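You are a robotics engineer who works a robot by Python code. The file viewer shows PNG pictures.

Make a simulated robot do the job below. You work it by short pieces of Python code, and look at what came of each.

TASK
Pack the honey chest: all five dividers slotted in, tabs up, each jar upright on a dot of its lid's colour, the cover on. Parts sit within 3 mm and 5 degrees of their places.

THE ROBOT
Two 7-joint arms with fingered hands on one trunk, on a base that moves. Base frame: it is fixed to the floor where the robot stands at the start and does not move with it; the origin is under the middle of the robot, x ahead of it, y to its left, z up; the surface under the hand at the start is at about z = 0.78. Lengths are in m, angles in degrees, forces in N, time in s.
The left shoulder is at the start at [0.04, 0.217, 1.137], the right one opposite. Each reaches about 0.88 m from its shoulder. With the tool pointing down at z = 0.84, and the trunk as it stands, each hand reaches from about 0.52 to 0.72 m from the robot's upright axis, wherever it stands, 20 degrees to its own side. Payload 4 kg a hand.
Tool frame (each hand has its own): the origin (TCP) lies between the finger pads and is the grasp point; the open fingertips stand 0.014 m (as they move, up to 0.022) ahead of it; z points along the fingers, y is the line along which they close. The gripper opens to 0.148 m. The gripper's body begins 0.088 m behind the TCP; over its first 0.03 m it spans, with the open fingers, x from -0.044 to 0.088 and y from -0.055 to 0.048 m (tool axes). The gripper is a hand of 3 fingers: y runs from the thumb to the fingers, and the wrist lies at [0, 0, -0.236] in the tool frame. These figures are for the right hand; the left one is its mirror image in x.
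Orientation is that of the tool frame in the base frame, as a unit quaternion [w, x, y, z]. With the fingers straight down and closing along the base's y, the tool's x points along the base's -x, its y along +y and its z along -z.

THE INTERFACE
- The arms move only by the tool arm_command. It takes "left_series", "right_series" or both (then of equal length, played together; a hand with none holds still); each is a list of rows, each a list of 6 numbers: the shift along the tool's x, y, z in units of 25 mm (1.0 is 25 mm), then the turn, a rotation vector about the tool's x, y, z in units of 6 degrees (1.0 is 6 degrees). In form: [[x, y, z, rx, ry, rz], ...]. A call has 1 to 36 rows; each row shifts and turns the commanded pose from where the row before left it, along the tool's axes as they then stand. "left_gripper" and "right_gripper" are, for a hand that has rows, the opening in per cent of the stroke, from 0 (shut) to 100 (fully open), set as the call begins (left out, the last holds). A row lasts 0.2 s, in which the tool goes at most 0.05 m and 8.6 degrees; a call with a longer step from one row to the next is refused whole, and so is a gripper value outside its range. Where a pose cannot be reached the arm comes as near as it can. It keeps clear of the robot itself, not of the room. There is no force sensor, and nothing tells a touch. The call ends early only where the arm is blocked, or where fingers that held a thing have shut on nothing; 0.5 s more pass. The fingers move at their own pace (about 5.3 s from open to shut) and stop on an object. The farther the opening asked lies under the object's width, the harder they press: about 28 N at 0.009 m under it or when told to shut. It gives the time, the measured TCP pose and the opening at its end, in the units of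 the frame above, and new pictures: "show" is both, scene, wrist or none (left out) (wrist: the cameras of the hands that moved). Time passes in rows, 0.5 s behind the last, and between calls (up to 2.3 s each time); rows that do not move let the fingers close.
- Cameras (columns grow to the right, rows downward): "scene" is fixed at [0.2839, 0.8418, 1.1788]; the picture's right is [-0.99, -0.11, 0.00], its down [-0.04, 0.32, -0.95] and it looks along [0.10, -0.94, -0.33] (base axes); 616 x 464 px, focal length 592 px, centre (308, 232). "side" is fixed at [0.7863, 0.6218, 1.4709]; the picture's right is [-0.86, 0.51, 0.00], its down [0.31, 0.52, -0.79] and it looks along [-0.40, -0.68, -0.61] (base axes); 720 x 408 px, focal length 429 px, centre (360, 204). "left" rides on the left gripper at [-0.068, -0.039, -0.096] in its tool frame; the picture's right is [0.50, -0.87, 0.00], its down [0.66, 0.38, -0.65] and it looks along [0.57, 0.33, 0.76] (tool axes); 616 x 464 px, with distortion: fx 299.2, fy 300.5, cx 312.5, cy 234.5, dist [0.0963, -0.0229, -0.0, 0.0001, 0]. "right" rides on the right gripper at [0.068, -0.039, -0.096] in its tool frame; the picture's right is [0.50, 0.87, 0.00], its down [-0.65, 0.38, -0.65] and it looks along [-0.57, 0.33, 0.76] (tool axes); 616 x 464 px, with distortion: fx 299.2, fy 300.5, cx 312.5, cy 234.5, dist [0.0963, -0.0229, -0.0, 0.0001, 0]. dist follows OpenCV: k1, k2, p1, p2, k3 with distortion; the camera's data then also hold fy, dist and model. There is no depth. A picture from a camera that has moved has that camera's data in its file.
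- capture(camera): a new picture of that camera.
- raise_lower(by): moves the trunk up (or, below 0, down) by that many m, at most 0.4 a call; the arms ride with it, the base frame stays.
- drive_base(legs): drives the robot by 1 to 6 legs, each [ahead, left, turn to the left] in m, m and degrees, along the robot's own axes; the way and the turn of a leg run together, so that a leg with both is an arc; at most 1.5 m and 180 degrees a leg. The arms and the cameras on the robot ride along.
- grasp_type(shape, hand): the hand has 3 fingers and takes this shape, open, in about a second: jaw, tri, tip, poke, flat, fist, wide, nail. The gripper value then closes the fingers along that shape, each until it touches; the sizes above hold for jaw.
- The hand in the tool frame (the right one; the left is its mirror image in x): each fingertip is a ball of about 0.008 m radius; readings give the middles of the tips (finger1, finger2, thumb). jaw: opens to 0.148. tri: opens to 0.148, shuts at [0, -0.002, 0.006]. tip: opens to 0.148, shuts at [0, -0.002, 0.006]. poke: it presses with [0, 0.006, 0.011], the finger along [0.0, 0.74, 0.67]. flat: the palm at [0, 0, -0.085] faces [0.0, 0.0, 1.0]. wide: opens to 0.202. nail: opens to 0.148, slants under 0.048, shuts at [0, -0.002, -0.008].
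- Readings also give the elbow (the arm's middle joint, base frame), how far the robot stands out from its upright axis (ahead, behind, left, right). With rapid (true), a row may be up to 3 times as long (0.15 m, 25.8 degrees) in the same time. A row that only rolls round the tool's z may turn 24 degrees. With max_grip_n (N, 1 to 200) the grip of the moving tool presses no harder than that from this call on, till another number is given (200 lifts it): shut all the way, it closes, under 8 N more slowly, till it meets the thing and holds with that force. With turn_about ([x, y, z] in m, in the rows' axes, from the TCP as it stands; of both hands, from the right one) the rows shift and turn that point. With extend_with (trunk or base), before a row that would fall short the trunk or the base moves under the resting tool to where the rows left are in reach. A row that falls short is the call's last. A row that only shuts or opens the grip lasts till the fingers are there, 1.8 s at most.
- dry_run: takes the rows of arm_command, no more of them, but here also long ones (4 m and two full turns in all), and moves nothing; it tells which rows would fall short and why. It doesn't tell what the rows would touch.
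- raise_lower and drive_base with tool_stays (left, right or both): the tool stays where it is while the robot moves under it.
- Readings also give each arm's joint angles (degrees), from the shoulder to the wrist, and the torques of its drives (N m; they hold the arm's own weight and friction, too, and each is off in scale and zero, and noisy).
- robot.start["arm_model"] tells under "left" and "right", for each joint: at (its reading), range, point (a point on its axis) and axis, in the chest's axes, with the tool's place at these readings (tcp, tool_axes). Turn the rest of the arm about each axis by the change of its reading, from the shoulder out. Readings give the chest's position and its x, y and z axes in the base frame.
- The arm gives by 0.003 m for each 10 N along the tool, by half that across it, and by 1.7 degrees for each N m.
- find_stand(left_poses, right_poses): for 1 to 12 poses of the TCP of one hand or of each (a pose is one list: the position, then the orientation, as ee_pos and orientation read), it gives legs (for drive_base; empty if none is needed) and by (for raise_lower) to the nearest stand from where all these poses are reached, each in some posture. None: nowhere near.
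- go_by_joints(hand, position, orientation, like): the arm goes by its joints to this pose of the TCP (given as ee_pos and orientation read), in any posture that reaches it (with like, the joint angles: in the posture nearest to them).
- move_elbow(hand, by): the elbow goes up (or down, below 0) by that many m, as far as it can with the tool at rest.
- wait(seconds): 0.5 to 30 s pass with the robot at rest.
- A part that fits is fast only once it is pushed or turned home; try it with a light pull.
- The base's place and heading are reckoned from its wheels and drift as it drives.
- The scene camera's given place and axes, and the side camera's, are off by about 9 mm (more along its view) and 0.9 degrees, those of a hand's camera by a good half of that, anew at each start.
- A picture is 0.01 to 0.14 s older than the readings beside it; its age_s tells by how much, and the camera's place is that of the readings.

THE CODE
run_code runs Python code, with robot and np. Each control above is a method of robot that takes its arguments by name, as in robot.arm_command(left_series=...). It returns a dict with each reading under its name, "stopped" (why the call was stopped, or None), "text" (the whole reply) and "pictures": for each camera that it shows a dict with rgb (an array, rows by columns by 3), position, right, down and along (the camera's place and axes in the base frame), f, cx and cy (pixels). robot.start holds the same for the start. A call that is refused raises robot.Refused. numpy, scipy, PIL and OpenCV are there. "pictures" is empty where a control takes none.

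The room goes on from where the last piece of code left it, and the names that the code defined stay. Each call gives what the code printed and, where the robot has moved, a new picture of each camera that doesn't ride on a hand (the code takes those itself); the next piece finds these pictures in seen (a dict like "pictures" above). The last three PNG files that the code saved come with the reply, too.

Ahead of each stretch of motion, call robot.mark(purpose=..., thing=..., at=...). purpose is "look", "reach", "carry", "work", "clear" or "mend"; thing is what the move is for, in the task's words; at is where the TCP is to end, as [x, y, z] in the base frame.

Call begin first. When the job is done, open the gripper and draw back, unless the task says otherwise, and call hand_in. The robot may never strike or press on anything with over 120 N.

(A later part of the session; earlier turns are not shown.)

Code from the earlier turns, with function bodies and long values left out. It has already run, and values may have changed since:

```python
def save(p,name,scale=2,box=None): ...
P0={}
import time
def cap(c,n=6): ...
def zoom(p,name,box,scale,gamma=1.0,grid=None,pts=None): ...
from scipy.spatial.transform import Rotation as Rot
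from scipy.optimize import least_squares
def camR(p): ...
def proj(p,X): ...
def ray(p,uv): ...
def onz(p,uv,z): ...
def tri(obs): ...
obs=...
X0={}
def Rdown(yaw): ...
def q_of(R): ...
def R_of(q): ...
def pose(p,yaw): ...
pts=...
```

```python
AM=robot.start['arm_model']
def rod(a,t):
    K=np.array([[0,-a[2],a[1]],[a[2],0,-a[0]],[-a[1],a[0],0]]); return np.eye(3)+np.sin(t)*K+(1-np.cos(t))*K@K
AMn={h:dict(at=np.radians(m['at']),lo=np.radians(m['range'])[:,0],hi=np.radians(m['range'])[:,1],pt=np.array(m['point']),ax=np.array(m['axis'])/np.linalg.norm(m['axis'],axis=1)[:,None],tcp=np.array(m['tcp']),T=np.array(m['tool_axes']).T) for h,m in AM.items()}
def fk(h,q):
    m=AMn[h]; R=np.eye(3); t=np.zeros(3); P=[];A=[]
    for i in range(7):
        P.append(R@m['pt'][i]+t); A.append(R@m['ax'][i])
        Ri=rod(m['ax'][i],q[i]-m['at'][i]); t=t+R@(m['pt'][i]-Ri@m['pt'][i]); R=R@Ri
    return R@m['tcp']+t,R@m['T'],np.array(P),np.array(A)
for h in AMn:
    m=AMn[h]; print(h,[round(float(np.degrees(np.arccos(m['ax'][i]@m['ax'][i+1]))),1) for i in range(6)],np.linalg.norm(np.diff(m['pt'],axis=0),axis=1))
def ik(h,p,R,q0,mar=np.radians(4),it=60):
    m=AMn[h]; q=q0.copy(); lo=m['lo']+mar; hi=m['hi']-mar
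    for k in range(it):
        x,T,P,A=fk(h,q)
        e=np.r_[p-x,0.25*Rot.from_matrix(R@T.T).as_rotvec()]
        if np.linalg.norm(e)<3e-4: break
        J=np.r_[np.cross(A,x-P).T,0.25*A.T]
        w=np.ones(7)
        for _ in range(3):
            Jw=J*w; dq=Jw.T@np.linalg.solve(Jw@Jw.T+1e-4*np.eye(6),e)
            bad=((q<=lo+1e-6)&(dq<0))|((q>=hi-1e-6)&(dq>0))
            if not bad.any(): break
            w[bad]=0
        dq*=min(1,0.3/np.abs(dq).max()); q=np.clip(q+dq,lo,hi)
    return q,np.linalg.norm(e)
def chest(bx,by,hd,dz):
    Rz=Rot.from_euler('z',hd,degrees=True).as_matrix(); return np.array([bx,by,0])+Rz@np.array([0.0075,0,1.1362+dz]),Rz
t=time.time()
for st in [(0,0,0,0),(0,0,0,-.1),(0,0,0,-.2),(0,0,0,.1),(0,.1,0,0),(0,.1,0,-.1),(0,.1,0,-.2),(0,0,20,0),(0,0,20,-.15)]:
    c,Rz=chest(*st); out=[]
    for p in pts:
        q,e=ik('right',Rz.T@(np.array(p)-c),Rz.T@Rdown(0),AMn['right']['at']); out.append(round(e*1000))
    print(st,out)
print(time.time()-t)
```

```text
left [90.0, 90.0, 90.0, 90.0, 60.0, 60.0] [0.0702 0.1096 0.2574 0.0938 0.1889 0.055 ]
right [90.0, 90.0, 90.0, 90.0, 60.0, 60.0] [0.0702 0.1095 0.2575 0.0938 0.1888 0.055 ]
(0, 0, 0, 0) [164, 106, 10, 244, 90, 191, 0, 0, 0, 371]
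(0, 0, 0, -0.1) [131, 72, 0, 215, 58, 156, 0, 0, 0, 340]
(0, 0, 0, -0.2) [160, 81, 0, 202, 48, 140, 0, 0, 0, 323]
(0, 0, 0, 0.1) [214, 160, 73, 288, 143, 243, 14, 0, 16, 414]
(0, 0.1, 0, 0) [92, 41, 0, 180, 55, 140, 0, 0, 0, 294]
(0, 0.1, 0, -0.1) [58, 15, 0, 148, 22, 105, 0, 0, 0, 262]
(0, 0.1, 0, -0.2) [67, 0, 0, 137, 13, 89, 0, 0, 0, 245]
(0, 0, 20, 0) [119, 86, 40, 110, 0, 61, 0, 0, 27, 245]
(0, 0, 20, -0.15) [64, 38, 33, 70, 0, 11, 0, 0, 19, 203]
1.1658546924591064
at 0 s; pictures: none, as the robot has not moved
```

```python
rng=np.random.default_rng(0)
def ikall(h,p,R,n=30):
    m=AMn[h]; out=[]
    for i in range(n):
        q,e=ik(h,p,R,rng.uniform(m['lo'],m['hi']))
        if e<1e-3: out.append(q)
    return out
for h in ['right','left']:
    x,T,P,A=fk(h,np.zeros(7)); print(h,x,P,A,sep='\n')
c,Rz=chest(0,0,0,0)
for p in pts:
    S=ikall('right',Rz.T@(np.array(p)-c),Rz.T@Rdown(0),20)
    print(p,len(S))
    for q in sorted(S,key=lambda q:q[0])[::max(1,len(S)//4)]: print('   ',np.degrees(q).round(),(fk('right',q)[2][3]+c).round(2))
```

```text
right
[ 0.0389 -0.2161 -0.8773]
[[ 0.0355 -0.1442  0.0012]
 [ 0.0355 -0.2144  0.0014]
 [ 0.0359 -0.2146 -0.1081]
 [ 0.067  -0.2151 -0.3637]
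 [ 0.0374 -0.2153 -0.4528]
 [ 0.0381 -0.2157 -0.6416]
 [ 0.0383 -0.2158 -0.6966]]
[[ 0.     -1.      0.0019]
 [-1.      0.     -0.0038]
 [ 0.0038 -0.0019 -1.    ]
 [-0.0001 -1.      0.0019]
 [ 0.0039 -0.0018 -1.    ]
 [ 0.0019 -0.8668 -0.4986]
 [ 0.0038 -0.0018 -1.    ]]
left
[ 0.0389  0.2171 -0.8781]
[[ 0.0355  0.1486  0.0007]
 [ 0.0354  0.2188  0.0006]
 [ 0.0359  0.2185 -0.109 ]
 [ 0.067   0.2181 -0.3645]
 [ 0.0372  0.2178 -0.4535]
 [ 0.0379  0.2175 -0.6424]
 [ 0.0381  0.2174 -0.6974]]
[[ 0.     -1.      0.0019]
 [ 1.      0.      0.0039]
 [-0.0039  0.0018  1.    ]
 [ 0.     -1.      0.0018]
 [-0.0039  0.0018  1.    ]
 [-0.0018 -0.865   0.5017]
 [-0.0039  0.0018  1.    ]]
(0.3, 0.03, 0.845) 5
    [  62.    5.  -75.  125.  137. -154.   87.] [ 0.37 -0.22  0.97]
    [  68.    6.  -81.  125. -157.  137.  152.] [ 0.38 -0.23  1.  ]
    [ 105.    0. -116.  125. -111.   70. -168.] [ 0.4  -0.19  1.22]
    [ 105.    0. -117.  125. -111.   70. -168.] [ 0.4  -0.19  1.22]
    [ 107.   -0. -118.  125.  107.  -67.   50.] [ 0.4  -0.18  1.23]
code6:27: RuntimeWarning: divide by zero encountered in scalar divide
  dq*=min(1,0.3/np.abs(dq).max()); q=np.clip(q+dq,lo,hi)
(0.3, -0.05, 0.845) 2
    [  64.   19.  -76.  135. -160.  143.  145.] [ 0.37 -0.31  0.99]
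    [  65.   19.  -77.  135. -159.  141.  146.] [ 0.37 -0.31  1.  ]
(0.34, -0.19, 0.845) 5
    [  51.   42.  -54.  137.  140. -154.   58.] [ 0.28 -0.44  0.97]
    [  58.   45.  -63.  137. -156.  138.  122.] [ 0.29 -0.45  1.  ]
    [  71.   48.  -80.  137. -142.  118.  137.] [ 0.3  -0.47  1.06]
    [  87.   48. -100.  137. -131.  100.  149.] [ 0.31 -0.47  1.12]
    [ 111.   39. -131.  137.  100.  -70.   23.] [ 0.33 -0.43  1.23]
(0.6, 0.06, 0.845) 8
    [ 66. -19. -27.  41. 146. 137.  72.] [ 0.37 -0.08  1.03]
    [  69.  -15.  -42.   42.   84. -131.   -2.] [ 0.38 -0.1   1.04]
    [  76.  -10.  -67.   41. -158.  118.   97.] [ 0.39 -0.12  1.07]
    [  97.  -13. -132.   42.  153.  -82.  -22.] [ 0.39 -0.11  1.16]
(0.6, -0.21, 0.845) 10
    [ 58. -17.  31.  71.  69. 160.  -5.] [ 0.36 -0.12  0.97]
    [  59.  -18.   33.   71.   27. -158.  -47.] [ 0.36 -0.12  0.98]
    [  66.   24.  -52.   71.  110. -136.   -4.] [ 0.36 -0.34  1.02]
    [  85.   30.  -92.   71.  119. -102.  -17.] [ 0.37 -0.37  1.11]
    [  93.   29. -108.   71. -108.   90.  105.] [ 0.38 -0.36  1.15]
(0.64, -0.07, 0.82) 9
    [  62.  -14.   -1.   44.   46. -137.  -27.] [ 0.37 -0.13  1.  ]
    [ 63. -17.   8.  44. 114. 136.  46.] [ 0.37 -0.11  1.  ]
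    [ 63. -19.  14.  44. 109. 134.  45.] [ 0.37 -0.1   1.01]
    [ 65.  -5. -28.  44. 155. 133.  65.] [ 0.38 -0.17  1.01]
    [  80.    5.  -84.   44.  113. -104.  -19.] [ 0.4  -0.22  1.08]
(0.42, -0.52, 0.845) 10
    [ -62.  106.   42.   94. -107.   82.   82.] [ 0.16 -0.56  1.18]
    [  27.   56.   -3.   93.  129. -160.  -14.] [ 0.16 -0.52  0.97]
    [  34.   69.  -25.   93. -152.  127.   57.] [ 0.15 -0.55  1.03]
    [ 79.  -1.  87.  93.  63. 114. -40.] [ 0.4  -0.24  1.07]
    [121.  19. 142.  93.  31.  42.   7.] [ 0.35 -0.35  1.29]
(0.3, -0.5, 0.845) 11
    [-38. 143. -34. 118. -19.  13.  53.] [ 0.23 -0.45  1.35]
    [ -15.   67.   24.  118. -157.  136.   57.] [ 0.04 -0.56  1.01]
    [ 60.   2.  74. 118.  40. 160. -91.] [ 0.36 -0.25  0.96]
    [ 61.   1.  75. 118.  42. 158. -90.] [ 0.36 -0.25  0.97]
    [ 138.  100. -143.  118.  116. -108.  -33.] [ 0.03 -0.58  1.09]
    [138.  32. 143. 118.  19.  14.  17.] [ 0.26 -0.42  1.35]
(0.32, -0.32, 0.845) 15
    [ -52.  119.   26.  137. -118.   67.  141.] [ 0.21 -0.53  1.23]
    [-43. 143.   1. 137.  85. -32.  -4.] [ 0.27 -0.43  1.33]
    [  29.   61.  -27.  137.  134. -145.   26.] [ 0.16 -0.53  0.99]
    [  53.   71.  -60.  137. -140.  116.  114.] [ 0.17 -0.55  1.06]
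    [115. -18. 135. 137.  84.  56. -38.] [ 0.37 -0.12  1.27]
(0.512, 0.259, 0.83) 0
at 0 s; pictures: none, as the robot has not moved
```

```python
pts2=pts+[(0.368,-0.418,0.93),(0.512,0.259,0.95),(0.42,-0.52,0.93),(0.3,-0.05,0.94),(0.64,-0.16,0.83),(0.64,0.02,0.83)]
for st in [(0,-.28,0,0),(0,-.31,0,0),(-.02,-.31,0,0),(-.02,-.33,0,0),(-.02,-.31,0,-.05),(-.02,-.31,0,-.1)]:
    c,Rz=chest(*st)
    for yaw in [0,-90]:
        out=[]
        for p in pts2:
            q,e=ik('left',Rz.T@(np.array(p)-c),Rz.T@Rdown(yaw),AMn['left']['at']); out.append((round(e*1000),round(np.degrees(q[3])),round(np.degrees(q[6]))))
        print(st,yaw,out)
# table edge
print(onz(P0['scene'],[(447,460),(424,335),(400,170),(398,148)],0.78))
print(onz(P0['side'],[(605,402),(520,320),(325,128)],0.78))
print(onz(P0['left'],[(140,327),(290,260),(480,180)],0.78))
zoom(P0['side'],'a.png',(240,0,720,330),3,0.6)
zoom(P0['scene'],'b.png',(330,0,616,464),2.5,0.6)
```

```text
(0, -0.28, 0, 0) 0 [(7, 140, -51), (18, 140, -37), (0, 132, -17), (0, 67, -92), (0, 64, -68), (0, 54, -86), (36, 67, -29), (22, 90, -20), (0, 120, -7), (0, 67, -113), (0, 95, -21), (0, 68, -121), (29, 68, -32), (21, 140, -44), (0, 50, -81), (0, 51, -97)]
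(0, -0.28, 0, 0) -90 [(7, 140, -138), (19, 140, -121), (0, 132, -101), (47, 73, -168), (0, 64, -156), (15, 58, -168), (34, 67, -128), (20, 90, -102), (0, 120, -91), (59, 87, -168), (0, 95, -108), (82, 94, -168), (34, 68, -119), (21, 140, -130), (1, 51, -168), (45, 65, -168)]
(0, -0.31, 0, 0) 0 [(0, 140, -57), (16, 140, -42), (0, 134, -20), (0, 64, -97), (0, 67, -69), (0, 53, -89), (4, 68, -38), (0, 94, -9), (0, 124, -8), (0, 60, -120), (0, 101, -20), (0, 61, -127), (4, 69, -37), (19, 140, -50), (0, 52, -82), (0, 49, -101)]
(0, -0.31, 0, 0) -90 [(0, 140, -144), (16, 140, -128), (0, 134, -104), (40, 74, -168), (0, 67, -157), (25, 60, -168), (4, 68, -128), (0, 94, -95), (0, 124, -92), (71, 86, -168), (0, 101, -107), (95, 92, -168), (4, 69, -127), (19, 140, -137), (3, 54, -168), (60, 65, -168)]
(-0.02, -0.31, 0, 0) 0 [(0, 136, -58), (2, 140, -41), (0, 130, -24), (0, 55, -102), (0, 59, -74), (0, 42, -96), (7, 64, -41), (0, 91, -12), (0, 120, -12), (0, 52, -123), (0, 97, -24), (0, 53, -130), (7, 65, -41), (4, 140, -48), (0, 41, -89), (0, 36, -109)]
(-0.02, -0.31, 0, 0) -90 [(0, 136, -146), (2, 140, -126), (0, 130, -109), (76, 70, -168), (0, 59, -162), (36, 58, -168), (7, 64, -131), (0, 91, -98), (0, 121, -96), (75, 83, -168), (0, 97, -111), (98, 89, -168), (6, 65, -131), (4, 140, -135), (20, 50, -168), (63, 62, -168)]
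(-0.02, -0.33, 0, 0) 0 [(0, 134, -63), (0, 140, -44), (0, 131, -26), (0, 53, -105), (0, 60, -75), (0, 41, -98), (0, 67, -36), (0, 96, -11), (0, 123, -12), (0, 45, -129), (0, 100, -24), (0, 47, -136), (0, 67, -39), (2, 140, -52), (0, 42, -90), (0, 33, -113)]
(-0.02, -0.33, 0, 0) -90 [(0, 134, -151), (0, 140, -130), (0, 131, -111), (79, 71, -168), (0, 60, -163), (42, 59, -168), (0, 67, -124), (0, 96, -96), (0, 123, -96), (83, 82, -168), (0, 100, -110), (106, 88, -168), (0, 67, -127), (2, 140, -139), (23, 51, -168), (65, 63, -168)]
(-0.02, -0.31, 0, -0.05) 0 [(0, 137, -62), (6, 140, -45), (0, 131, -26), (0, 56, -104), (0, 60, -76), (0, 45, -97), (6, 65, -41), (0, 92, -13), (0, 121, -13), (0, 54, -125), (0, 95, -27), (0, 50, -135), (8, 63, -43), (0, 139, -50), (0, 43, -91), (0, 39, -110)]
(-0.02, -0.31, 0, -0.05) -90 [(0, 137, -150), (6, 140, -132), (0, 131, -112), (82, 73, -168), (0, 60, -164), (41, 61, -168), (6, 65, -131), (0, 92, -100), (0, 121, -98), (83, 86, -168), (0, 95, -114), (110, 90, -168), (8, 63, -133), (0, 139, -138), (25, 53, -168), (67, 65, -168)]
(-0.02, -0.31, 0, -0.1) 0 [(0, 136, -67), (4, 140, -48), (0, 130, -29), (0, 56, -107), (0, 59, -79), (0, 45, -99), (7, 64, -42), (0, 92, -16), (0, 121, -15), (0, 54, -128), (0, 92, -31), (0, 44, -142), (13, 60, -44), (0, 135, -55), (0, 43, -93), (0, 38, -112)]
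(-0.02, -0.31, 0, -0.1) -90 [(0, 136, -155), (4, 140, -135), (0, 130, -115), (77, 76, -168), (0, 59, -167), (49, 63, -168), (7, 64, -132), (0, 92, -103), (0, 121, -102), (93, 88, -168), (0, 93, -119), (123, 91, -168), (13, 60, -137), (0, 135, -143), (30, 56, -168), (73, 68, -168)]
[[ 0.2015  0.3558  0.78  ]
 [ 0.2056  0.1058  0.78  ]
 [ 0.2031 -0.8994  0.78  ]
 [ 0.1981 -1.2426  0.78  ]]
[[ 0.2524  0.5149  0.78  ]
 [ 0.2475  0.3263  0.78  ]
 [ 0.2115 -0.5879  0.78  ]]
[[ 0.2028  0.497   0.78  ]
 [ 0.2124  0.1196  0.78  ]
 [ 0.2141 -0.1889  0.78  ]]
at 0 s; pictures: a.png, b.png
```

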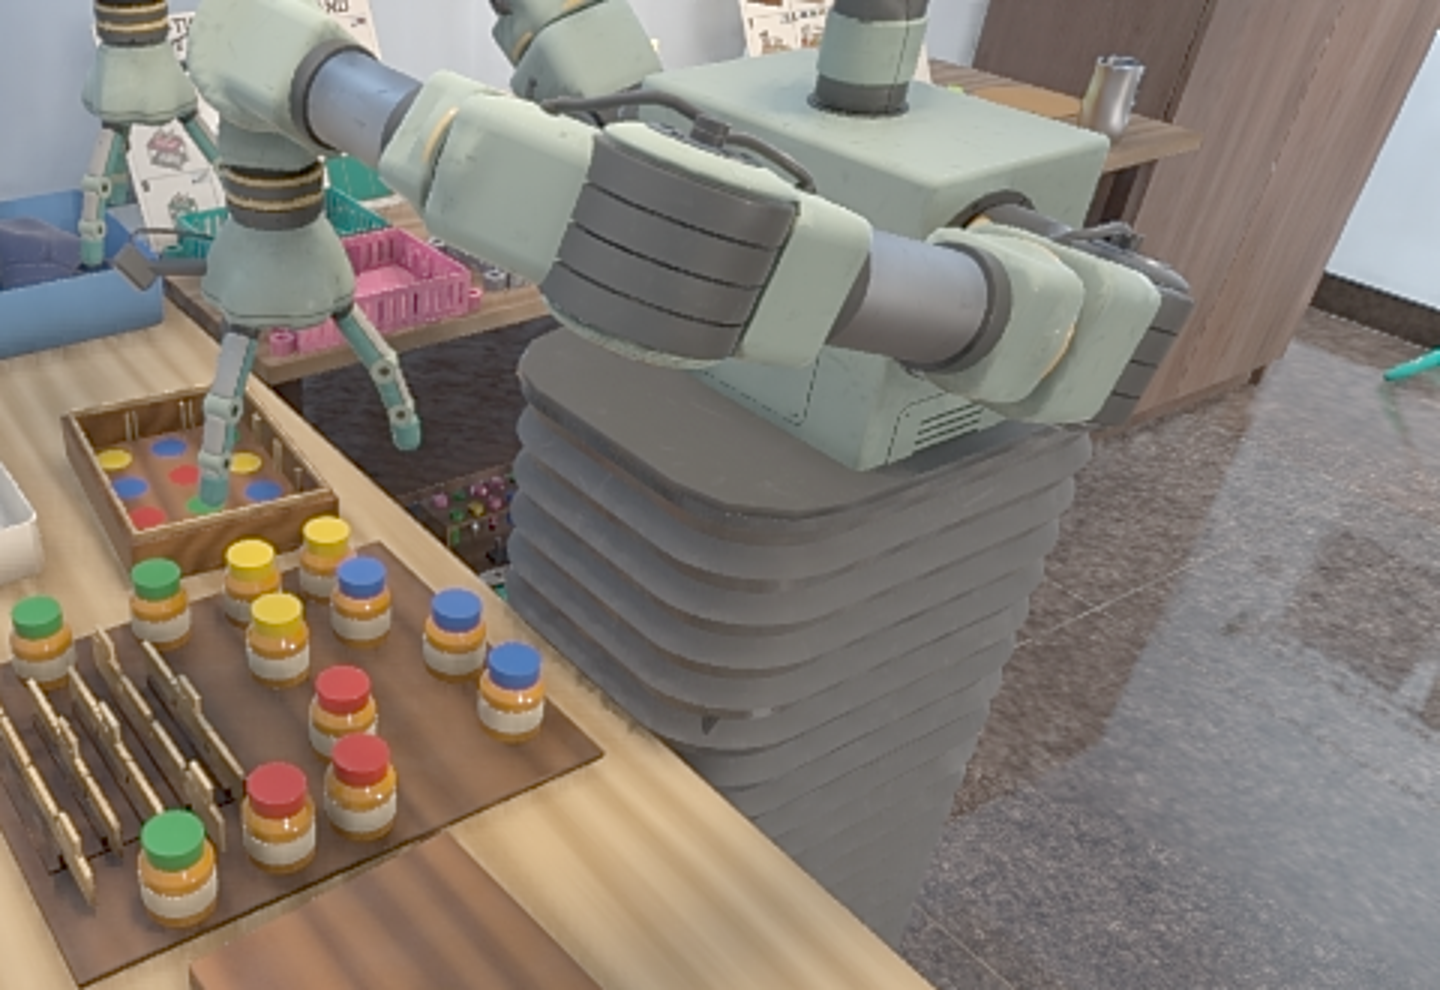

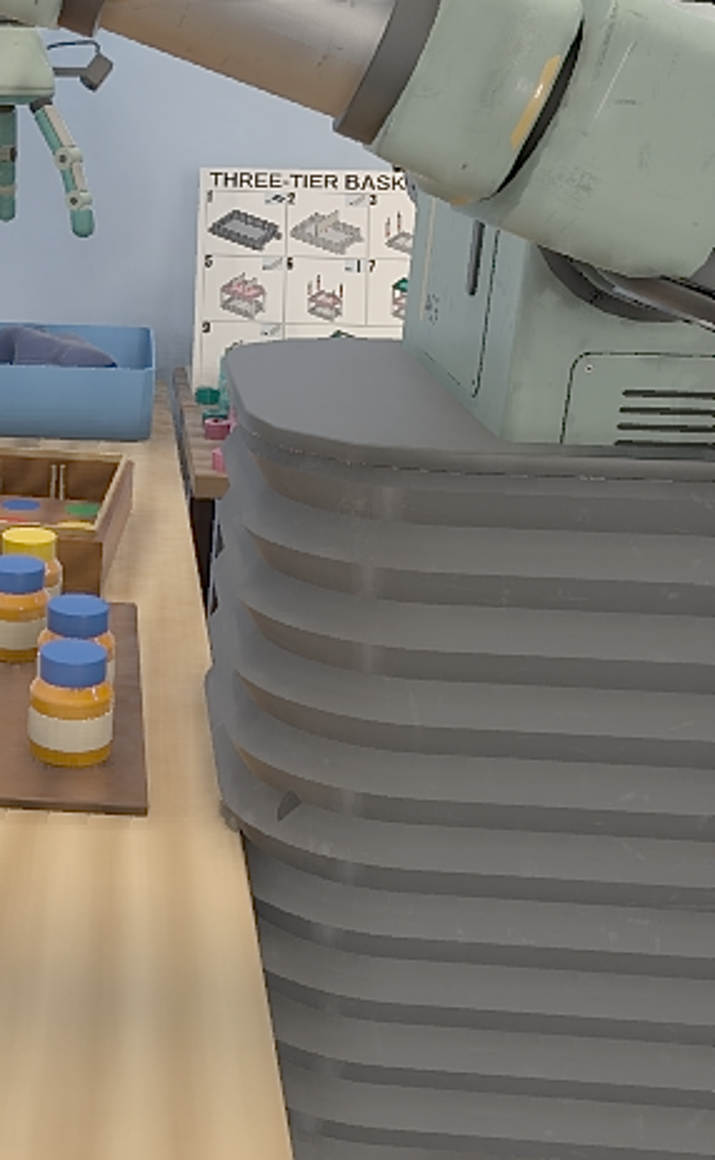

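```python
print(onz(P0['side'],[(330,128),(420,100)],0.74),onz(P0['side'],[(395,180)],0.0),onz(P0['scene'],[(408,190)],0.74))
robot.mark(purpose='reach',thing='dividers (stand from which rack, jars, chest and cover are all in reach)',at=[0.425,-0.39,1.049])
r=robot.drive_base(legs=[[-0.024,-0.328,0]])
print(r['text'])
P1={c:cap(c,6) for c in ['scene','side','left','right']}
save(P1['left'],'l.png'); save(P1['right'],'r.png')
```

```text
[[ 0.1625 -0.6486  0.74  ]
 [-0.2692 -0.6794  0.74  ]] [[-0.4973 -1.1305  0.    ]] [[ 0.1811 -0.8217  0.74  ]]
time: 2.9
left_ee_pos: [0.4247, -0.3928, 1.0475]
left_orientation: [-0.001, 0.001, 1.0, 0.002]
left_width: 0.1479
left_shape: jaw
left_fingertips: [[-0.0715, 0.0403, 0.0063], [0.0715, 0.0405, 0.0061], [-0.0003, -0.0818, 0.0059]]
left_joint angles: [109.2, 4.0, -88.6, 86.9, -109.0, 114.7, -44.2]
left_joint torques: [18.32, 1.97, 5.27, -2.26, -0.28, -0.06, -0.01]
left_elbow: [0.3629, -0.1168, 1.2585]
right_ee_pos: [0.3629, -0.7643, 1.0627]
right_orientation: [-0.001, 0.003, 1.0, 0.003]
right_width: 0.1478
right_shape: jaw
right_fingertips: [[0.0708, 0.0414, 0.0067], [-0.0713, 0.0417, 0.0056], [-0.0002, -0.0826, 0.0055]]
right_joint angles: [-11.1, 134.0, 2.6, 106.6, -73.1, 82.3, 81.1]
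right_joint torques: [8.66, 12.68, 6.47, -3.62, 0.14, 0.0, -0.01]
right_elbow: [0.0911, -0.8061, 1.3816]
trunk travel left (down, up): [-0.307, 0.198]
robot x, y, heading: [-0.0284, -0.3269, -0.4]
stands out: [0.544, 0.276, 0.278, 0.558]
chest position: [-0.0189, -0.3303, 1.1364]
chest axes: [[1.0, -0.0042, -0.0038], [0.0043, 1.0, 0.0032], [0.0038, -0.0033, 1.0]]
at 3 s; pictures: scene, side, l.png, r.png
```

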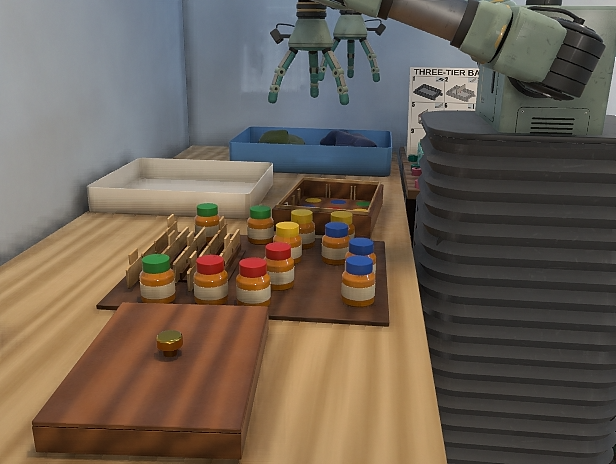

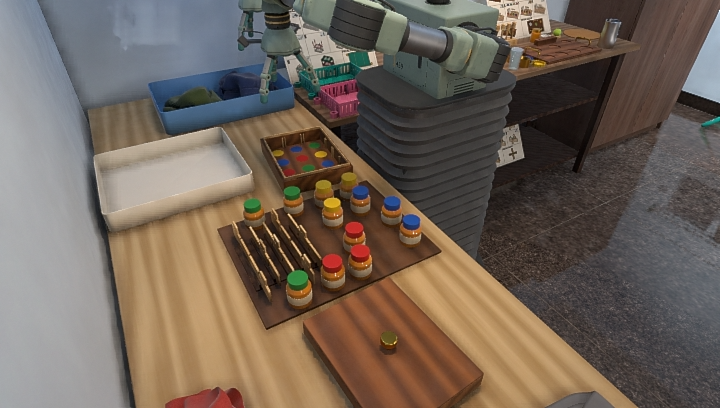

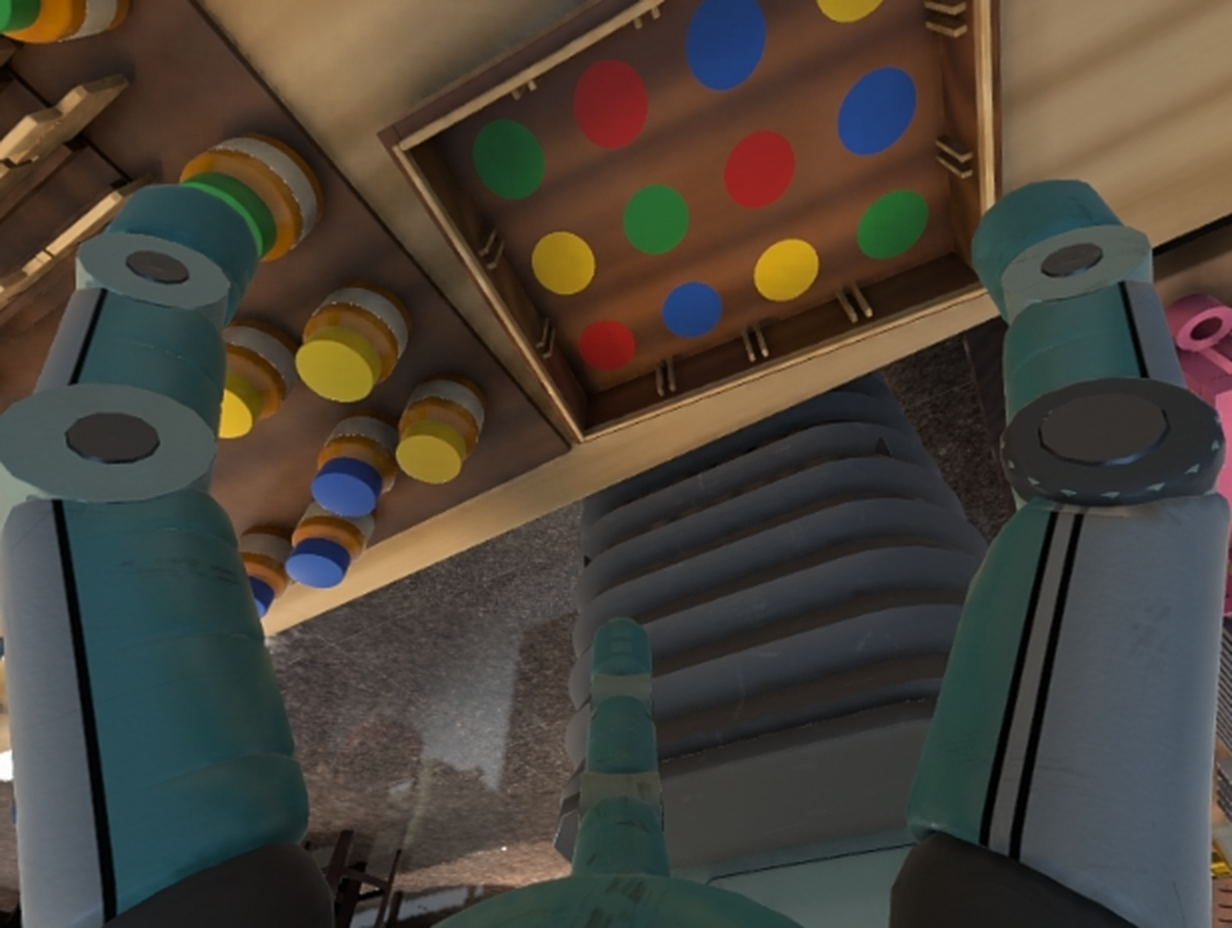

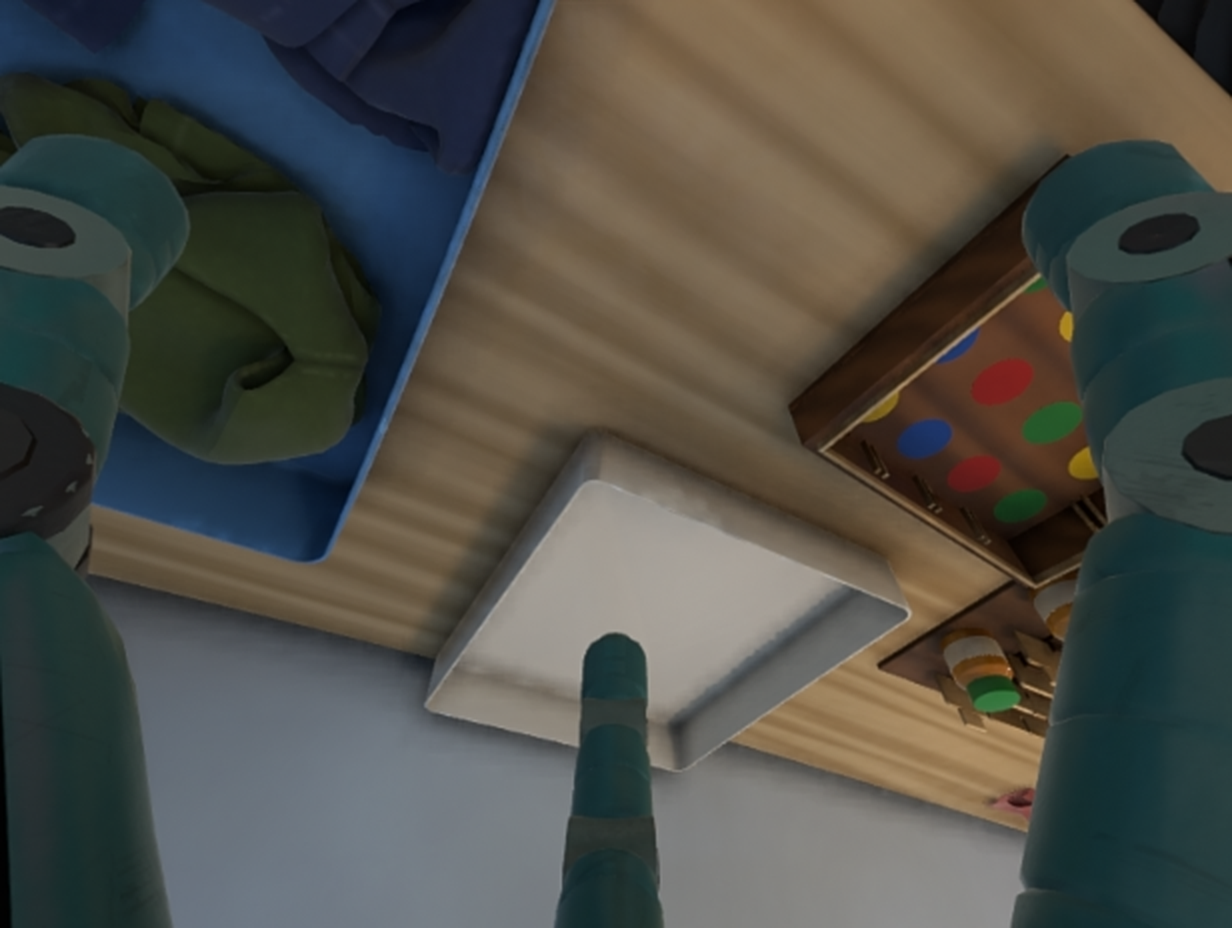

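```python
from scipy.ndimage import map_coordinates, gaussian_filter, gaussian_filter1d
def samp(img,uv):
    return np.stack([map_coordinates(img[...,k].astype(np.float32),[uv[...,1],uv[...,0]],order=1,mode='nearest') for k in range(3)],-1)
def edges(p,uv,n,rad=2.5):
    s=np.arange(-rad-1.5,rad+1.51,0.25); pts=uv[:,None,:]+s[None,:,None]*n[:,None,:]
    v=samp(p['rgb'],pts); g=np.linalg.norm(gaussian_filter1d(v,2.5,axis=1,order=1),axis=2)*4
    k=np.argmax(g[:,6:-6],1)+6; i=np.arange(len(k))
    a,b,c=g[i,k-1],g[i,k],g[i,k+1]; ok=(b>=a)&(b>=c)
    off=s[k]+0.25*0.5*(a-c)/np.minimum(a-2*b+c,-1e-6)
    H,W=p['rgb'].shape[:2]
    ok&=(uv[:,0]>3)&(uv[:,1]>3)&(uv[:,0]<W-4)&(uv[:,1]<H-4)
    return uv+np.where(ok,off,0)[:,None]*n,b*ok
def circ(c,r,n=72):
    a=np.arange(n)*2*np.pi/n; return np.array(c)+r*np.c_[np.cos(a),np.sin(a),0*a]
def fitcirc(p,c,r,rads=(3,2,1.5),thr=4,fixr=False,mask=None):
    c=np.array(c,float); r0=r
    for rad in rads:
        uv=proj(p,circ(c,r)); t=np.roll(uv,-1,0)-np.roll(uv,1,0); n=np.c_[t[:,1],-t[:,0]]; n/=np.linalg.norm(n,axis=1)[:,None]
        e,g=edges(p,uv,n,rad); ok=g>thr
        if mask is not None: ok&=mask(uv)
        if ok.sum()<15: return None
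        f=lambda x:np.r_[((proj(p,circ([x[0],x[1],c[2]],x[2]))-e)*n).sum(1)[ok],(x[2]-r0)*(1e5 if fixr else 300)]
        s=least_squares(f,[c[0],c[1],r],loss='cauchy',f_scale=0.4,x_scale=1e-3); c[:2]=s.x[:2]; r=s.x[2]
    res=f(s.x)[:-1]; inl=np.abs(res)<0.6
    return dict(c=c,r=r,uv=proj(p,c)[0],n=int(inl.sum()),rms=float(np.sqrt((res[inl]**2).mean())))
V={'scene':('scene',P1['scene'],1),'side':('side',P1['side'],1),'l0':('left',P0['left'],0),'r0':('right',P0['right'],0),'l1':('left',P1['left'],1),'r1':('right',P1['right'],1)}
seed={}
for k,o in obs.items():
    if k[0] in 'GYBRd':
        for c,u in o.items(): seed[({'left':'l0','right':'r0'}.get(c,c),k)]=u
for k,u in dict(d23=(254,79),d22=(305,52),d21=(362.5,20),d13=(281.5,131),d12=(328,109),d11=(379.5,84),d10=(438.5,55),d03=(303.5,172),d02=(346,154.5),d01=(393,134.5),d00=(446,112),Y1=(168,185),Y2=(214,229),B1=(173,247),B2=(158,284)).items(): seed[('l1',k)]=u
for k,u in dict(d23=(356,149),d13=(391.5,108),d12=(352,73.5),d11=(306,32),d03=(435.5,57),d02=(395,15)).items(): seed[('r0',k)]=u
for k,u in dict(d21=(462,219),d22=(487,236.5),d23=(510,252.5),d11=(501,190.5),d12=(526,211)).items(): seed[('r1',k)]=u
for k,u in dict(d11=(301.6,157.6),d12=(308,167.5),d00=(313.6,144.7),d01=(320.4,153.7),d02=(327.3,163)).items(): seed[('side',k)]=u
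seed[('l0','Y1')]=(479.5,25); seed[('scene','d00')]=(363,203.3)
OBS={}
for (v,k),u in seed.items():
    p=V[v][1]; z=0.785 if k[0]=='d' else 0.852
    f=fitcirc(p,onz(p,u,z)[0],0.0185 if k[0]=='d' else 0.0198)
    print(v,k,f['c'],round(f['r']*1e3,1),f['n'],round(f['rms'],2),(f['uv']-u).round(1))
    if f['n']>42: OBS[(v,k)]=f['uv']
```

```text
scene G1 [ 0.6023 -0.2348  0.852 ] 19.9 66 0.16 [0.3 0.4]
side G1 [ 0.5958 -0.2086  0.852 ] 19.2 65 0.13 [-0.3 -0.1]
r0 G1 [ 0.6029 -0.2149  0.852 ] 20.3 69 0.13 [0.4 0.5]
scene G2 [ 0.4963 -0.2305  0.852 ] 19.6 67 0.23 [-0.1  0. ]
side G2 [ 0.493  -0.2081  0.852 ] 20.2 67 0.14 [ 0.  -0.3]
r0 G2 [ 0.4979 -0.2144  0.852 ] 20.4 68 0.13 [0.1 0.6]
scene G3 [0.6033 0.0451 0.852 ] 20.3 70 0.21 [-0.1 -0.4]
side G3 [0.599 0.065 0.852] 20.0 68 0.15 [-0.1  0.1]
r0 G3 [0.6034 0.0648 0.852 ] 19.8 66 0.15 [0.7 0.7]
scene Y1 [ 0.4143 -0.2138  0.852 ] 20.4 72 0.19 [-0.1 -0.1]
side Y1 [ 0.4134 -0.1932  0.852 ] 20.0 69 0.19 [ 0.1 -0.2]
r0 Y1 [ 0.4153 -0.1997  0.852 ] 20.3 72 0.15 [-0.3  0.7]
scene Y2 [ 0.3392 -0.2108  0.852 ] 20.2 64 0.19 [-0.1 -0.1]
side Y2 [ 0.3401 -0.1919  0.852 ] 19.7 71 0.14 [ 0.3 -0.2]
scene Y3 [ 0.43   -0.1346  0.852 ] 20.5 70 0.19 [0.1 0. ]
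side Y3 [ 0.4294 -0.1147  0.852 ] 20.2 72 0.12 [ 0.  -0.1]
r0 Y3 [ 0.4314 -0.1191  0.852 ] 20.4 72 0.11 [-0.2  0.5]
l0 Y3 [ 0.432  -0.1152  0.852 ] 19.6 72 0.11 [-0.5  2. ]
scene B1 [ 0.3439 -0.1427  0.852 ] 20.4 67 0.25 [ 0.2 -0.1]
side B1 [ 0.3453 -0.1237  0.852 ] 20.1 67 0.15 [ 0.1 -0.2]
l0 B1 [ 0.3484 -0.1262  0.852 ] 19.5 67 0.13 [-1.4  0.3]
scene B2 [ 0.2988 -0.0637  0.852 ] 19.9 70 0.18 [0.1 0.4]
side B2 [ 0.3025 -0.0466  0.852 ] 19.8 68 0.14 [ 0.2 -0.3]
l0 B2 [ 0.3134 -0.0518  0.852 ] 20.0 29 0.28 [-2.1 -1.5]
scene B3 [0.2996 0.0184 0.852 ] 20.0 60 0.22 [-0.2  0.3]
side B3 [0.3041 0.034  0.852 ] 19.5 62 0.13 [0.1 0.3]
l0 B3 [0.3048 0.0302 0.852 ] 19.5 66 0.17 [-0.5  1.1]
scene R1 [ 0.4288 -0.027   0.852 ] 20.2 67 0.15 [0.1 0.1]
side R1 [ 0.4297 -0.0085  0.852 ] 20.0 69 0.13 [-0.  -0.3]
l0 R1 [ 0.4307 -0.0091  0.852 ] 19.6 64 0.16 [-0.4  0.6]
scene R2 [0.4554 0.0442 0.852 ] 20.1 72 0.19 [0.  0.1]
side R2 [0.4558 0.0619 0.852 ] 20.0 64 0.16 [ 0.1 -0.4]
l0 R2 [0.4559 0.0615 0.852 ] 19.6 66 0.2 [-0.6  1.9]
scene R3 [0.5214 0.04   0.852 ] 20.2 67 0.24 [0.2 0.2]
side R3 [0.5199 0.0589 0.852 ] 20.0 72 0.13 [ 0.1 -0.3]
l0 R3 [0.5199 0.0599 0.852 ] 19.5 69 0.23 [-0.5  1.3]
scene d20 [ 0.4255 -0.534   0.785 ] 19.3 72 0.14 [ 0.1 -0.1]
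side d20 [ 0.4199 -0.5077  0.785 ] 19.8 61 0.17 [-0.4  0.2]
r0 d20 [ 0.4237 -0.523   0.785 ] 19.6 72 0.08 [0.1 1. ]
scene d10 [ 0.3613 -0.5306  0.785 ] 23.1 48 0.29 [ 1.3 -0.5]
side d10 [ 0.3588 -0.5001  0.785 ] 17.6 68 0.09 [0.3 0.3]
side d21 [ 0.4274 -0.4481  0.785 ] 19.5 63 0.14 [-0.5  0.1]
r0 d21 [ 0.4304 -0.4606  0.785 ] 19.5 72 0.07 [0.1 1. ]
side d22 [ 0.4334 -0.3879  0.785 ] 20.0 58 0.26 [-0.3  0.1]
r0 d22 [ 0.437  -0.3984  0.785 ] 19.5 72 0.14 [-0.1  0.7]
l1 d23 [ 0.4436 -0.3298  0.785 ] 18.8 72 0.1 [0. 1.]
l1 d22 [ 0.4375 -0.3902  0.785 ] 18.8 72 0.1 [-0.   0.6]
l1 d21 [ 0.4316 -0.4504  0.785 ] 18.8 53 0.07 [-0.3  0.4]
l1 d13 [ 0.3833 -0.3238  0.785 ] 18.9 72 0.09 [-0.2  0.7]
l1 d12 [ 0.3774 -0.3841  0.785 ] 18.7 72 0.06 [-0.5  0.9]
l1 d11 [ 0.3714 -0.4443  0.785 ] 18.7 72 0.09 [-0.4  1.1]
l1 d10 [ 0.3655 -0.5044  0.785 ] 18.7 72 0.06 [-0.8  1.2]
l1 d03 [ 0.3233 -0.3178  0.785 ] 18.7 72 0.15 [-0.6  0.7]
l1 d02 [ 0.3173 -0.3781  0.785 ] 18.8 72 0.09 [-0.5  0.5]
l1 d01 [ 0.3114 -0.4382  0.785 ] 18.9 72 0.09 [-0.5  0.6]
l1 d00 [ 0.3054 -0.4983  0.785 ] 18.7 72 0.09 [-0.6  0.6]
l1 Y1 [ 0.4152 -0.1999  0.852 ] 19.7 72 0.14 [-1.   0.7]
l1 Y2 [ 0.342  -0.2001  0.852 ] 19.7 71 0.12 [-0.1  0.6]
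l1 B1 [ 0.3462 -0.132   0.852 ] 19.6 71 0.17 [-1.5  0.4]
l1 B2 [ 0.3021 -0.0561  0.852 ] 19.5 69 0.17 [-1.1  1.3]
r0 d23 [ 0.4437 -0.336   0.785 ] 19.4 72 0.13 [-0.1  0.9]
r0 d13 [ 0.3814 -0.3292  0.785 ] 19.6 72 0.08 [-0.3  1.1]
r0 d12 [ 0.3746 -0.3914  0.785 ] 19.3 72 0.07 [-0.1  1.1]
r0 d11 [ 0.3679 -0.4537  0.785 ] 19.4 72 0.11 [-0.1  1.4]
r0 d03 [ 0.319  -0.3223  0.785 ] 19.4 72 0.13 [-0.2  1.2]
r0 d02 [ 0.3122 -0.3846  0.785 ] 19.5 47 0.06 [-0.5 -0.2]
r1 d21 [ 0.4311 -0.4546  0.785 ] 19.3 72 0.08 [-0.4  0.2]
r1 d22 [ 0.4375 -0.3932  0.785 ] 19.4 72 0.12 [-0.6  0.1]
r1 d23 [ 0.4441 -0.3316  0.785 ] 19.3 72 0.11 [-0.6  0.2]
r1 d11 [ 0.3691 -0.4476  0.785 ] 19.3 72 0.1 [-0.6  0.4]
r1 d12 [ 0.3757 -0.386   0.785 ] 19.0 72 0.12 [-0.6  0.2]
side d11 [ 0.3657 -0.4406  0.785 ] 18.4 72 0.16 [0.1 0.2]
side d12 [ 0.3723 -0.3793  0.785 ] 18.4 65 0.18 [0.3 0.2]
side d00 [ 0.2978 -0.4926  0.785 ] 17.3 70 0.23 [0.7 0.2]
side d01 [ 0.3056 -0.4331  0.785 ] 19.2 72 0.1 [0.  0.1]
side d02 [ 0.3122 -0.3729  0.785 ] 18.2 62 0.19 [0.1 0.2]
l0 Y1 [ 0.417  -0.1934  0.852 ] 19.5 55 0.12 [-0.4  2.5]
scene d00 [ 0.3142 -0.5228  0.785 ] 26.7 50 0.26 [-4.3 -0.9]
at 3 s; pictures: none, as the robot has not moved
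```

```python
for k in [('scene','d00'),('scene','d10')]: OBS.pop(k)
JN=['G1','G2','G3','Y1','Y2','Y3','B1','B2','B3','R1','R2','R3']
def Rz(d): return Rot.from_euler('z',d,degrees=True).as_matrix()
PR={}  # name -> (value, prior mean, sigma)
def addp(n,v,s=None,m=None):
    v=np.atleast_1d(np.array(v,float)); PR[n]=[v,v.copy() if m is None else m,None if s is None else np.ones(len(v))*s]
d2r=np.pi/180
for c in ['scene','side']: addp('m_'+c,np.zeros(6),np.array([.008,.008,.015,.7*d2r,.7*d2r,.7*d2r])); addp('i_'+c,np.zeros(5),np.array([.002,1e-4,.5,.5,1e-4]))
for c in ['left','right']: addp('m_'+c,np.zeros(6),np.array([.004,.004,.006,.5*d2r,.5*d2r,.5*d2r])); addp('i_'+c,np.zeros(5),np.array([.004,.002,1.5,1.5,.004]))
addp('odo',np.zeros(3),np.array([.005,.008,.5*d2r]))
addp('chest',[0.373,-0.416,-6*d2r]); addp('pitch',0.0615); addp('zdot',0.785); addp('zlid',0.852)
for j in JN: addp(j,X0[j][:2])
def val(): return {k:v[0] for k,v in PR.items()}
def corr(c,p,ep=1,w=None,v=None):
    w=w or val(); q=dict(p); R=camR(p); m=w['m_'+c]
    pos=p['position']+R@m[:3]; R2=R@Rot.from_rotvec(m[3:]).as_matrix()
    if v is not None and 'v_'+v in w:
        e=w['v_'+v]; tcp=p['position']+R[:,2]*0.124; dR=Rot.from_rotvec(e[3:]).as_matrix(); pos=tcp+e[:3]+dR@(pos-tcp); R2=dR@R2
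    if ep==0:
        o=w['odo']; Z=rod(np.array([0,0,1.]),o[2]); c0=np.array([0,-.16,0]); pos=c0+Z@(pos-c0)+[o[0],o[1],0]; R2=Z@R2
    q['position']=pos; q['right'],q['down'],q['along']=R2.T
    i=w['i_'+c]; q['f']=p['f']*(1+i[0]); q['fy']=p.get('fy',p['f'])*(1+i[0]+i[1]); q['cx']=p['cx']-.5+i[2]; q['cy']=p['cy']-.5+i[3]
    if 'dist' in p: q['dist']=p['dist']+np.array([i[4],0,0,0,0])
    return q
def cpt(u,v,z,w=None):
    w=w or val(); c=w['chest']; cs,sn=np.cos(c[2]),np.sin(c[2]); return np.array([c[0]+cs*u-sn*v,c[1]+sn*u+cs*v,z])
def feat(k,w=None):
    w=w or val()
    if k[0]=='d': return cpt((int(k[1])-1)*w['pitch'][0],(int(k[2])-1.5)*w['pitch'][0],w['zdot'][0],w)
    if k in JN: return np.r_[w[k],w['zlid']]
    return w[k]
VS=np.array([.0003]*3+[.08*d2r]*3)
def BA(show=True):
    for v,(c,p,ep) in V.items():
        if c in('left','right') and 'v_'+v not in PR: addp('v_'+v,np.zeros(6),VS)
    names=list(PR); sizes=np.cumsum([0]+[len(PR[n][0]) for n in names])
    un=lambda x:{n:x[sizes[i]:sizes[i+1]] for i,n in enumerate(names)}
    byv={}
    for (v,k),u in OBS.items(): byv.setdefault(v,[]).append((k,u))
    def res(x,det=False):
        w=un(x); out=[]; D={}
        for v,l in byv.items():
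            c,p,ep=V[v]; q=corr(c,p,ep,w,v); e=proj(q,np.array([feat(k,w) for k,u in l]))-np.array([u for k,u in l]); D[v]=e
            sg=np.array([0.12 if k[0]=='d' else 0.2 if k in JN else 0.5 for k,u in l]); out.append((e/sg[:,None]).ravel())
        if det: return D
        for n in names:
            if PR[n][2] is not None: out.append((w[n]-PR[n][1])/PR[n][2])
        return np.concatenate(out)
    s=least_squares(res,np.concatenate([PR[n][0] for n in names]),x_scale='jac',loss='soft_l1',f_scale=2,max_nfev=25)
    w=un(s.x); sd=un(np.sqrt(np.diag(np.linalg.pinv(s.jac.T@s.jac))))
    for n in names: PR[n][0]=w[n].copy()
    if show:
        for v,e in res(s.x,True).items(): print(v,len(e),'rms %.2f max %.2f'%(np.sqrt((e**2).mean()),np.abs(e).max()),byv[v][np.abs(e).max(1).argmax()][0])
        for n in names:
            if show==2 or n[:2] not in('v_',): print(n,w[n],'+-',sd[n])
BA()
```

```text
scene 13 rms 0.06 max 0.13 R1
side 21 rms 0.13 max 0.46 d21
r0 14 rms 0.04 max 0.07 d23
l0 7 rms 0.04 max 0.08 B1
l1 15 rms 0.04 max 0.11 Y1
r1 5 rms 0.04 max 0.08 d22
m_scene [-0.0076  0.0014 -0.0019  0.0011  0.0045 -0.0127] +- [0.0051 0.0038 0.0089 0.0012 0.0035 0.0016]
i_scene [-0.0002 -0.     -0.0193 -0.004  -0.    ] +- [0.002  0.0001 0.4981 0.4987 0.0001]
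m_side [ 0.0036 -0.0007 -0.0045  0.0063 -0.0081 -0.0099] +- [0.0048 0.004  0.0083 0.0018 0.0032 0.0026]
i_side [ 0.0012 -0.      0.1579  0.1178 -0.    ] +- [0.0021 0.0001 0.504  0.5016 0.0001]
m_left [ 0.0026  0.0019 -0.0066  0.0005  0.0033  0.0058] +- [0.0031 0.0031 0.0036 0.0033 0.003  0.003 ]
i_left [-0.0024  0.0006  0.4923 -0.1809 -0.0001] +- [0.0034 0.0017 0.4482 0.8689 0.0029]
m_right [ 0.0013 -0.0016  0.0075 -0.0075  0.0039 -0.0017] +- [0.0034 0.0033 0.0041 0.003  0.0032 0.0031]
i_right [-0.0006  0.0003 -0.2066  0.5262 -0.0012] +- [0.0034 0.0017 0.4345 0.9072 0.0026]
odo [-0.0006 -0.0014  0.0006] +- [0.0012 0.0023 0.0017]
chest [ 0.3733 -0.4193 -0.1029] +- [0.0031 0.003  0.0035]
pitch [0.0611] +- [0.0004]
zdot [0.789] +- [0.0037]
zlid [0.8546] +- [0.0035]
G1 [ 0.5989 -0.2144] +- [0.0033 0.0034]
G2 [ 0.4957 -0.2151] +- [0.0031 0.0033]
G3 [0.5994 0.0625] +- [0.0036 0.0044]
Y1 [ 0.4149 -0.2016] +- [0.0031 0.0034]
Y2 [ 0.3407 -0.2016] +- [0.0031 0.0034]
Y3 [ 0.4304 -0.122 ] +- [0.0031 0.0036]
B1 [ 0.3453 -0.133 ] +- [0.0032 0.0036]
B2 [ 0.3008 -0.0559] +- [0.0033 0.004 ]
B3 [0.3017 0.0258] +- [0.0034 0.0043]
R1 [ 0.4294 -0.0145] +- [0.0032 0.0041]
R2 [0.4552 0.0569] +- [0.0033 0.0044]
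R3 [0.5199 0.055 ] +- [0.0034 0.0044]
at 3 s; pictures: none, as the robot has not moved
```

```python
def CV(v): c,p,ep=V[v]; return corr(c,p,ep,None,v)
sc=lambda x,y:(90+x/6-.5,170+y/6-.5); sd_=lambda x,y:(210+x/8-.5,185+y/8-.5); rr=lambda x,y:(330+x/6-.5,220+y/6-.5)
L={'1 fartab far':[('scene',sc(497,265)),('side',sd_(185,292)),('r0',rr(175,517))],
'1 neartab far':[('scene',sc(282,472)),('side',sd_(405,690)),('r0',rr(657,697))],
'1 neartab near':[('scene',sc(237,512)),('side',sd_(447,762)),('r0',rr(724,720))],
'1 near end':[('scene',sc(222,602)),('side',sd_(485,868)),('r0',rr(738,678))],
'1 near bottom':[('scene',sc(230,708)),('side',sd_(490,940))],
'2 far end':[('scene',sc(587,341)),('side',sd_(320,334))],
'2 tab far':[('scene',sc(505,360)),('side',sd_(403,433)),('r0',rr(500,562))],
'2 near end':[('side',sd_(553,722)),('r0',rr(742,610))],
'3 far end':[('scene',sc(686,344)),('side',sd_(425,298)),('r0',rr(347,367))],
'3 tab far':[('scene',sc(616,367)),('side',sd_(513,394)),('r0',rr(577,504))],
'4 fartab far':[('scene',sc(799,277)),('side',sd_(500,190)),('r0',rr(392,328))],
'4 neartab near':[('scene',sc(598,527)),('side',sd_(802,620)),('r0',rr(988,577))],
'4 near end':[('scene',sc(590,610)),('side',sd_(833,712))],
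'5 far end':[('scene',sc(893,355)),('side',sd_(625,231)),('r0',rr(505,218))],
'5 tab far':[('scene',sc(832,382)),('side',sd_(724,320)),('r0',rr(755,376))],
'5 near end':[('side',sd_(888,588)),('r0',rr(1012,445))],
}
for k,o in L.items(): print(k,*tri([(CV(v),np.array(u)) for v,u in o]))
for k in ['cA','cB','cC','t1','t2','t3','t4','knob']:
    X,e=tri([(CV({'left':'l0','right':'r0'}.get(c,c)),np.array(u)) for c,u in obs[k].items()]); print(k,X,e, Rz(-np.degrees(val()['chest'][2]))@(X-cpt(0,0,0)))
zoom(P1['left'],'a.png',(420,0,510,100),10,0.7)
zoom(P1['left'],'b.png',(300,130,460,220),8,0.7)
zoom(P0['scene'],'c.png',(200,10,390,140),6,0.8,20)
```

```text
1 fartab far [ 0.6559 -0.1832  0.8445] [[0.3, 0.4], [-0.1, -0.1], [-0.0, 0.4]]
1 neartab far [0.6538 0.0001 0.8444] [[-0.1, -0.1], [0.1, -0.0], [-0.1, -0.0]]
1 neartab near [0.6536 0.0287 0.8441] [[0.5, -0.0], [-0.1, 0.3], [-0.0, 0.2]]
1 near end [0.6532 0.0456 0.8244] [[-0.1, 1.0], [-0.4, -0.6], [0.4, 0.2]]
1 near bottom [0.6543 0.0445 0.7957] [[-0.2, 0.2], [0.1, -0.2]]
2 far end [ 0.6236 -0.1667  0.8271] [[-0.1, 0.1], [0.0, -0.1]]
2 tab far [ 0.6228 -0.0917  0.8461] [[0.3, 0.2], [-0.3, 0.0], [0.2, 0.1]]
2 near end [0.6216 0.012  0.827 ] [[-0.2, -0.0], [0.2, -0.1]]
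3 far end [ 0.5922 -0.1676  0.8274] [[0.0, 0.1], [-0.4, -0.1], [0.4, -0.2]]
3 tab far [ 0.5907 -0.0925  0.8456] [[0.1, -0.0], [-0.3, 0.0], [0.3, -0.1]]
4 fartab far [ 0.5602 -0.1839  0.8451] [[-0.0, 0.4], [-0.3, -0.3], [0.4, -0.1]]
4 neartab near [0.5578 0.0292 0.8458] [[0.7, -0.2], [-0.0, 0.4], [-0.3, 0.3]]
4 near end [0.5575 0.0453 0.8287] [[-0.4, 0.4], [0.1, -0.4]]
5 far end [ 0.5277 -0.1696  0.8262] [[-0.0, 0.2], [-0.2, -0.2], [0.3, -0.1]]
5 tab far [ 0.5272 -0.0926  0.8451] [[0.2, -0.4], [-0.3, 0.4], [0.2, -0.2]]
5 near end [0.5253 0.0112 0.8274] [[0.2, -0.0], [-0.3, 0.1]]
cA [ 0.4538 -0.5523  0.8354] [[-0.3, -0.4], [0.1, 0.2], [-0.1, -1.0]] [ 0.0938 -0.124   0.8354]
cB [ 0.4795 -0.3074  0.8356] [[0.5, -0.6], [0.3, 0.6], [-0.8, 0.6]] [0.0942 0.1222 0.8356]
cC [ 0.2916 -0.2859  0.8375] [[0.0, 0.9], [-0.5, -0.5], [1.8, -0.3]] [-0.0949  0.1243  0.8375]
t1 [ 0.2583 -0.2512  0.7874] [[0.1, 0.3], [-0.1, -0.2], [0.2, 0.2]] [-0.1316  0.1554  0.7874]
t2 [0.2553 0.0868 0.7856] [[-0.2, 0.4], [-0.3, 0.0], [0.2, 0.6]] [-0.1693  0.4913  0.7856]
t3 [0.6828 0.0948 0.7891] [[0.3, -0.3], [-0.1, 0.3]] [0.2551 0.5431 0.7891]
t4 [ 0.6859 -0.2469  0.7862] [[0.6, 0.2], [-0.6, 0.5]] [0.2933 0.2036 0.7862]
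knob [0.5128 0.2576 0.8396] [[-0.2, 0.3], [0.1, -0.2]] [0.0693 0.6876 0.8396]
at 3 s; pictures: a.png, b.png, c.png
```

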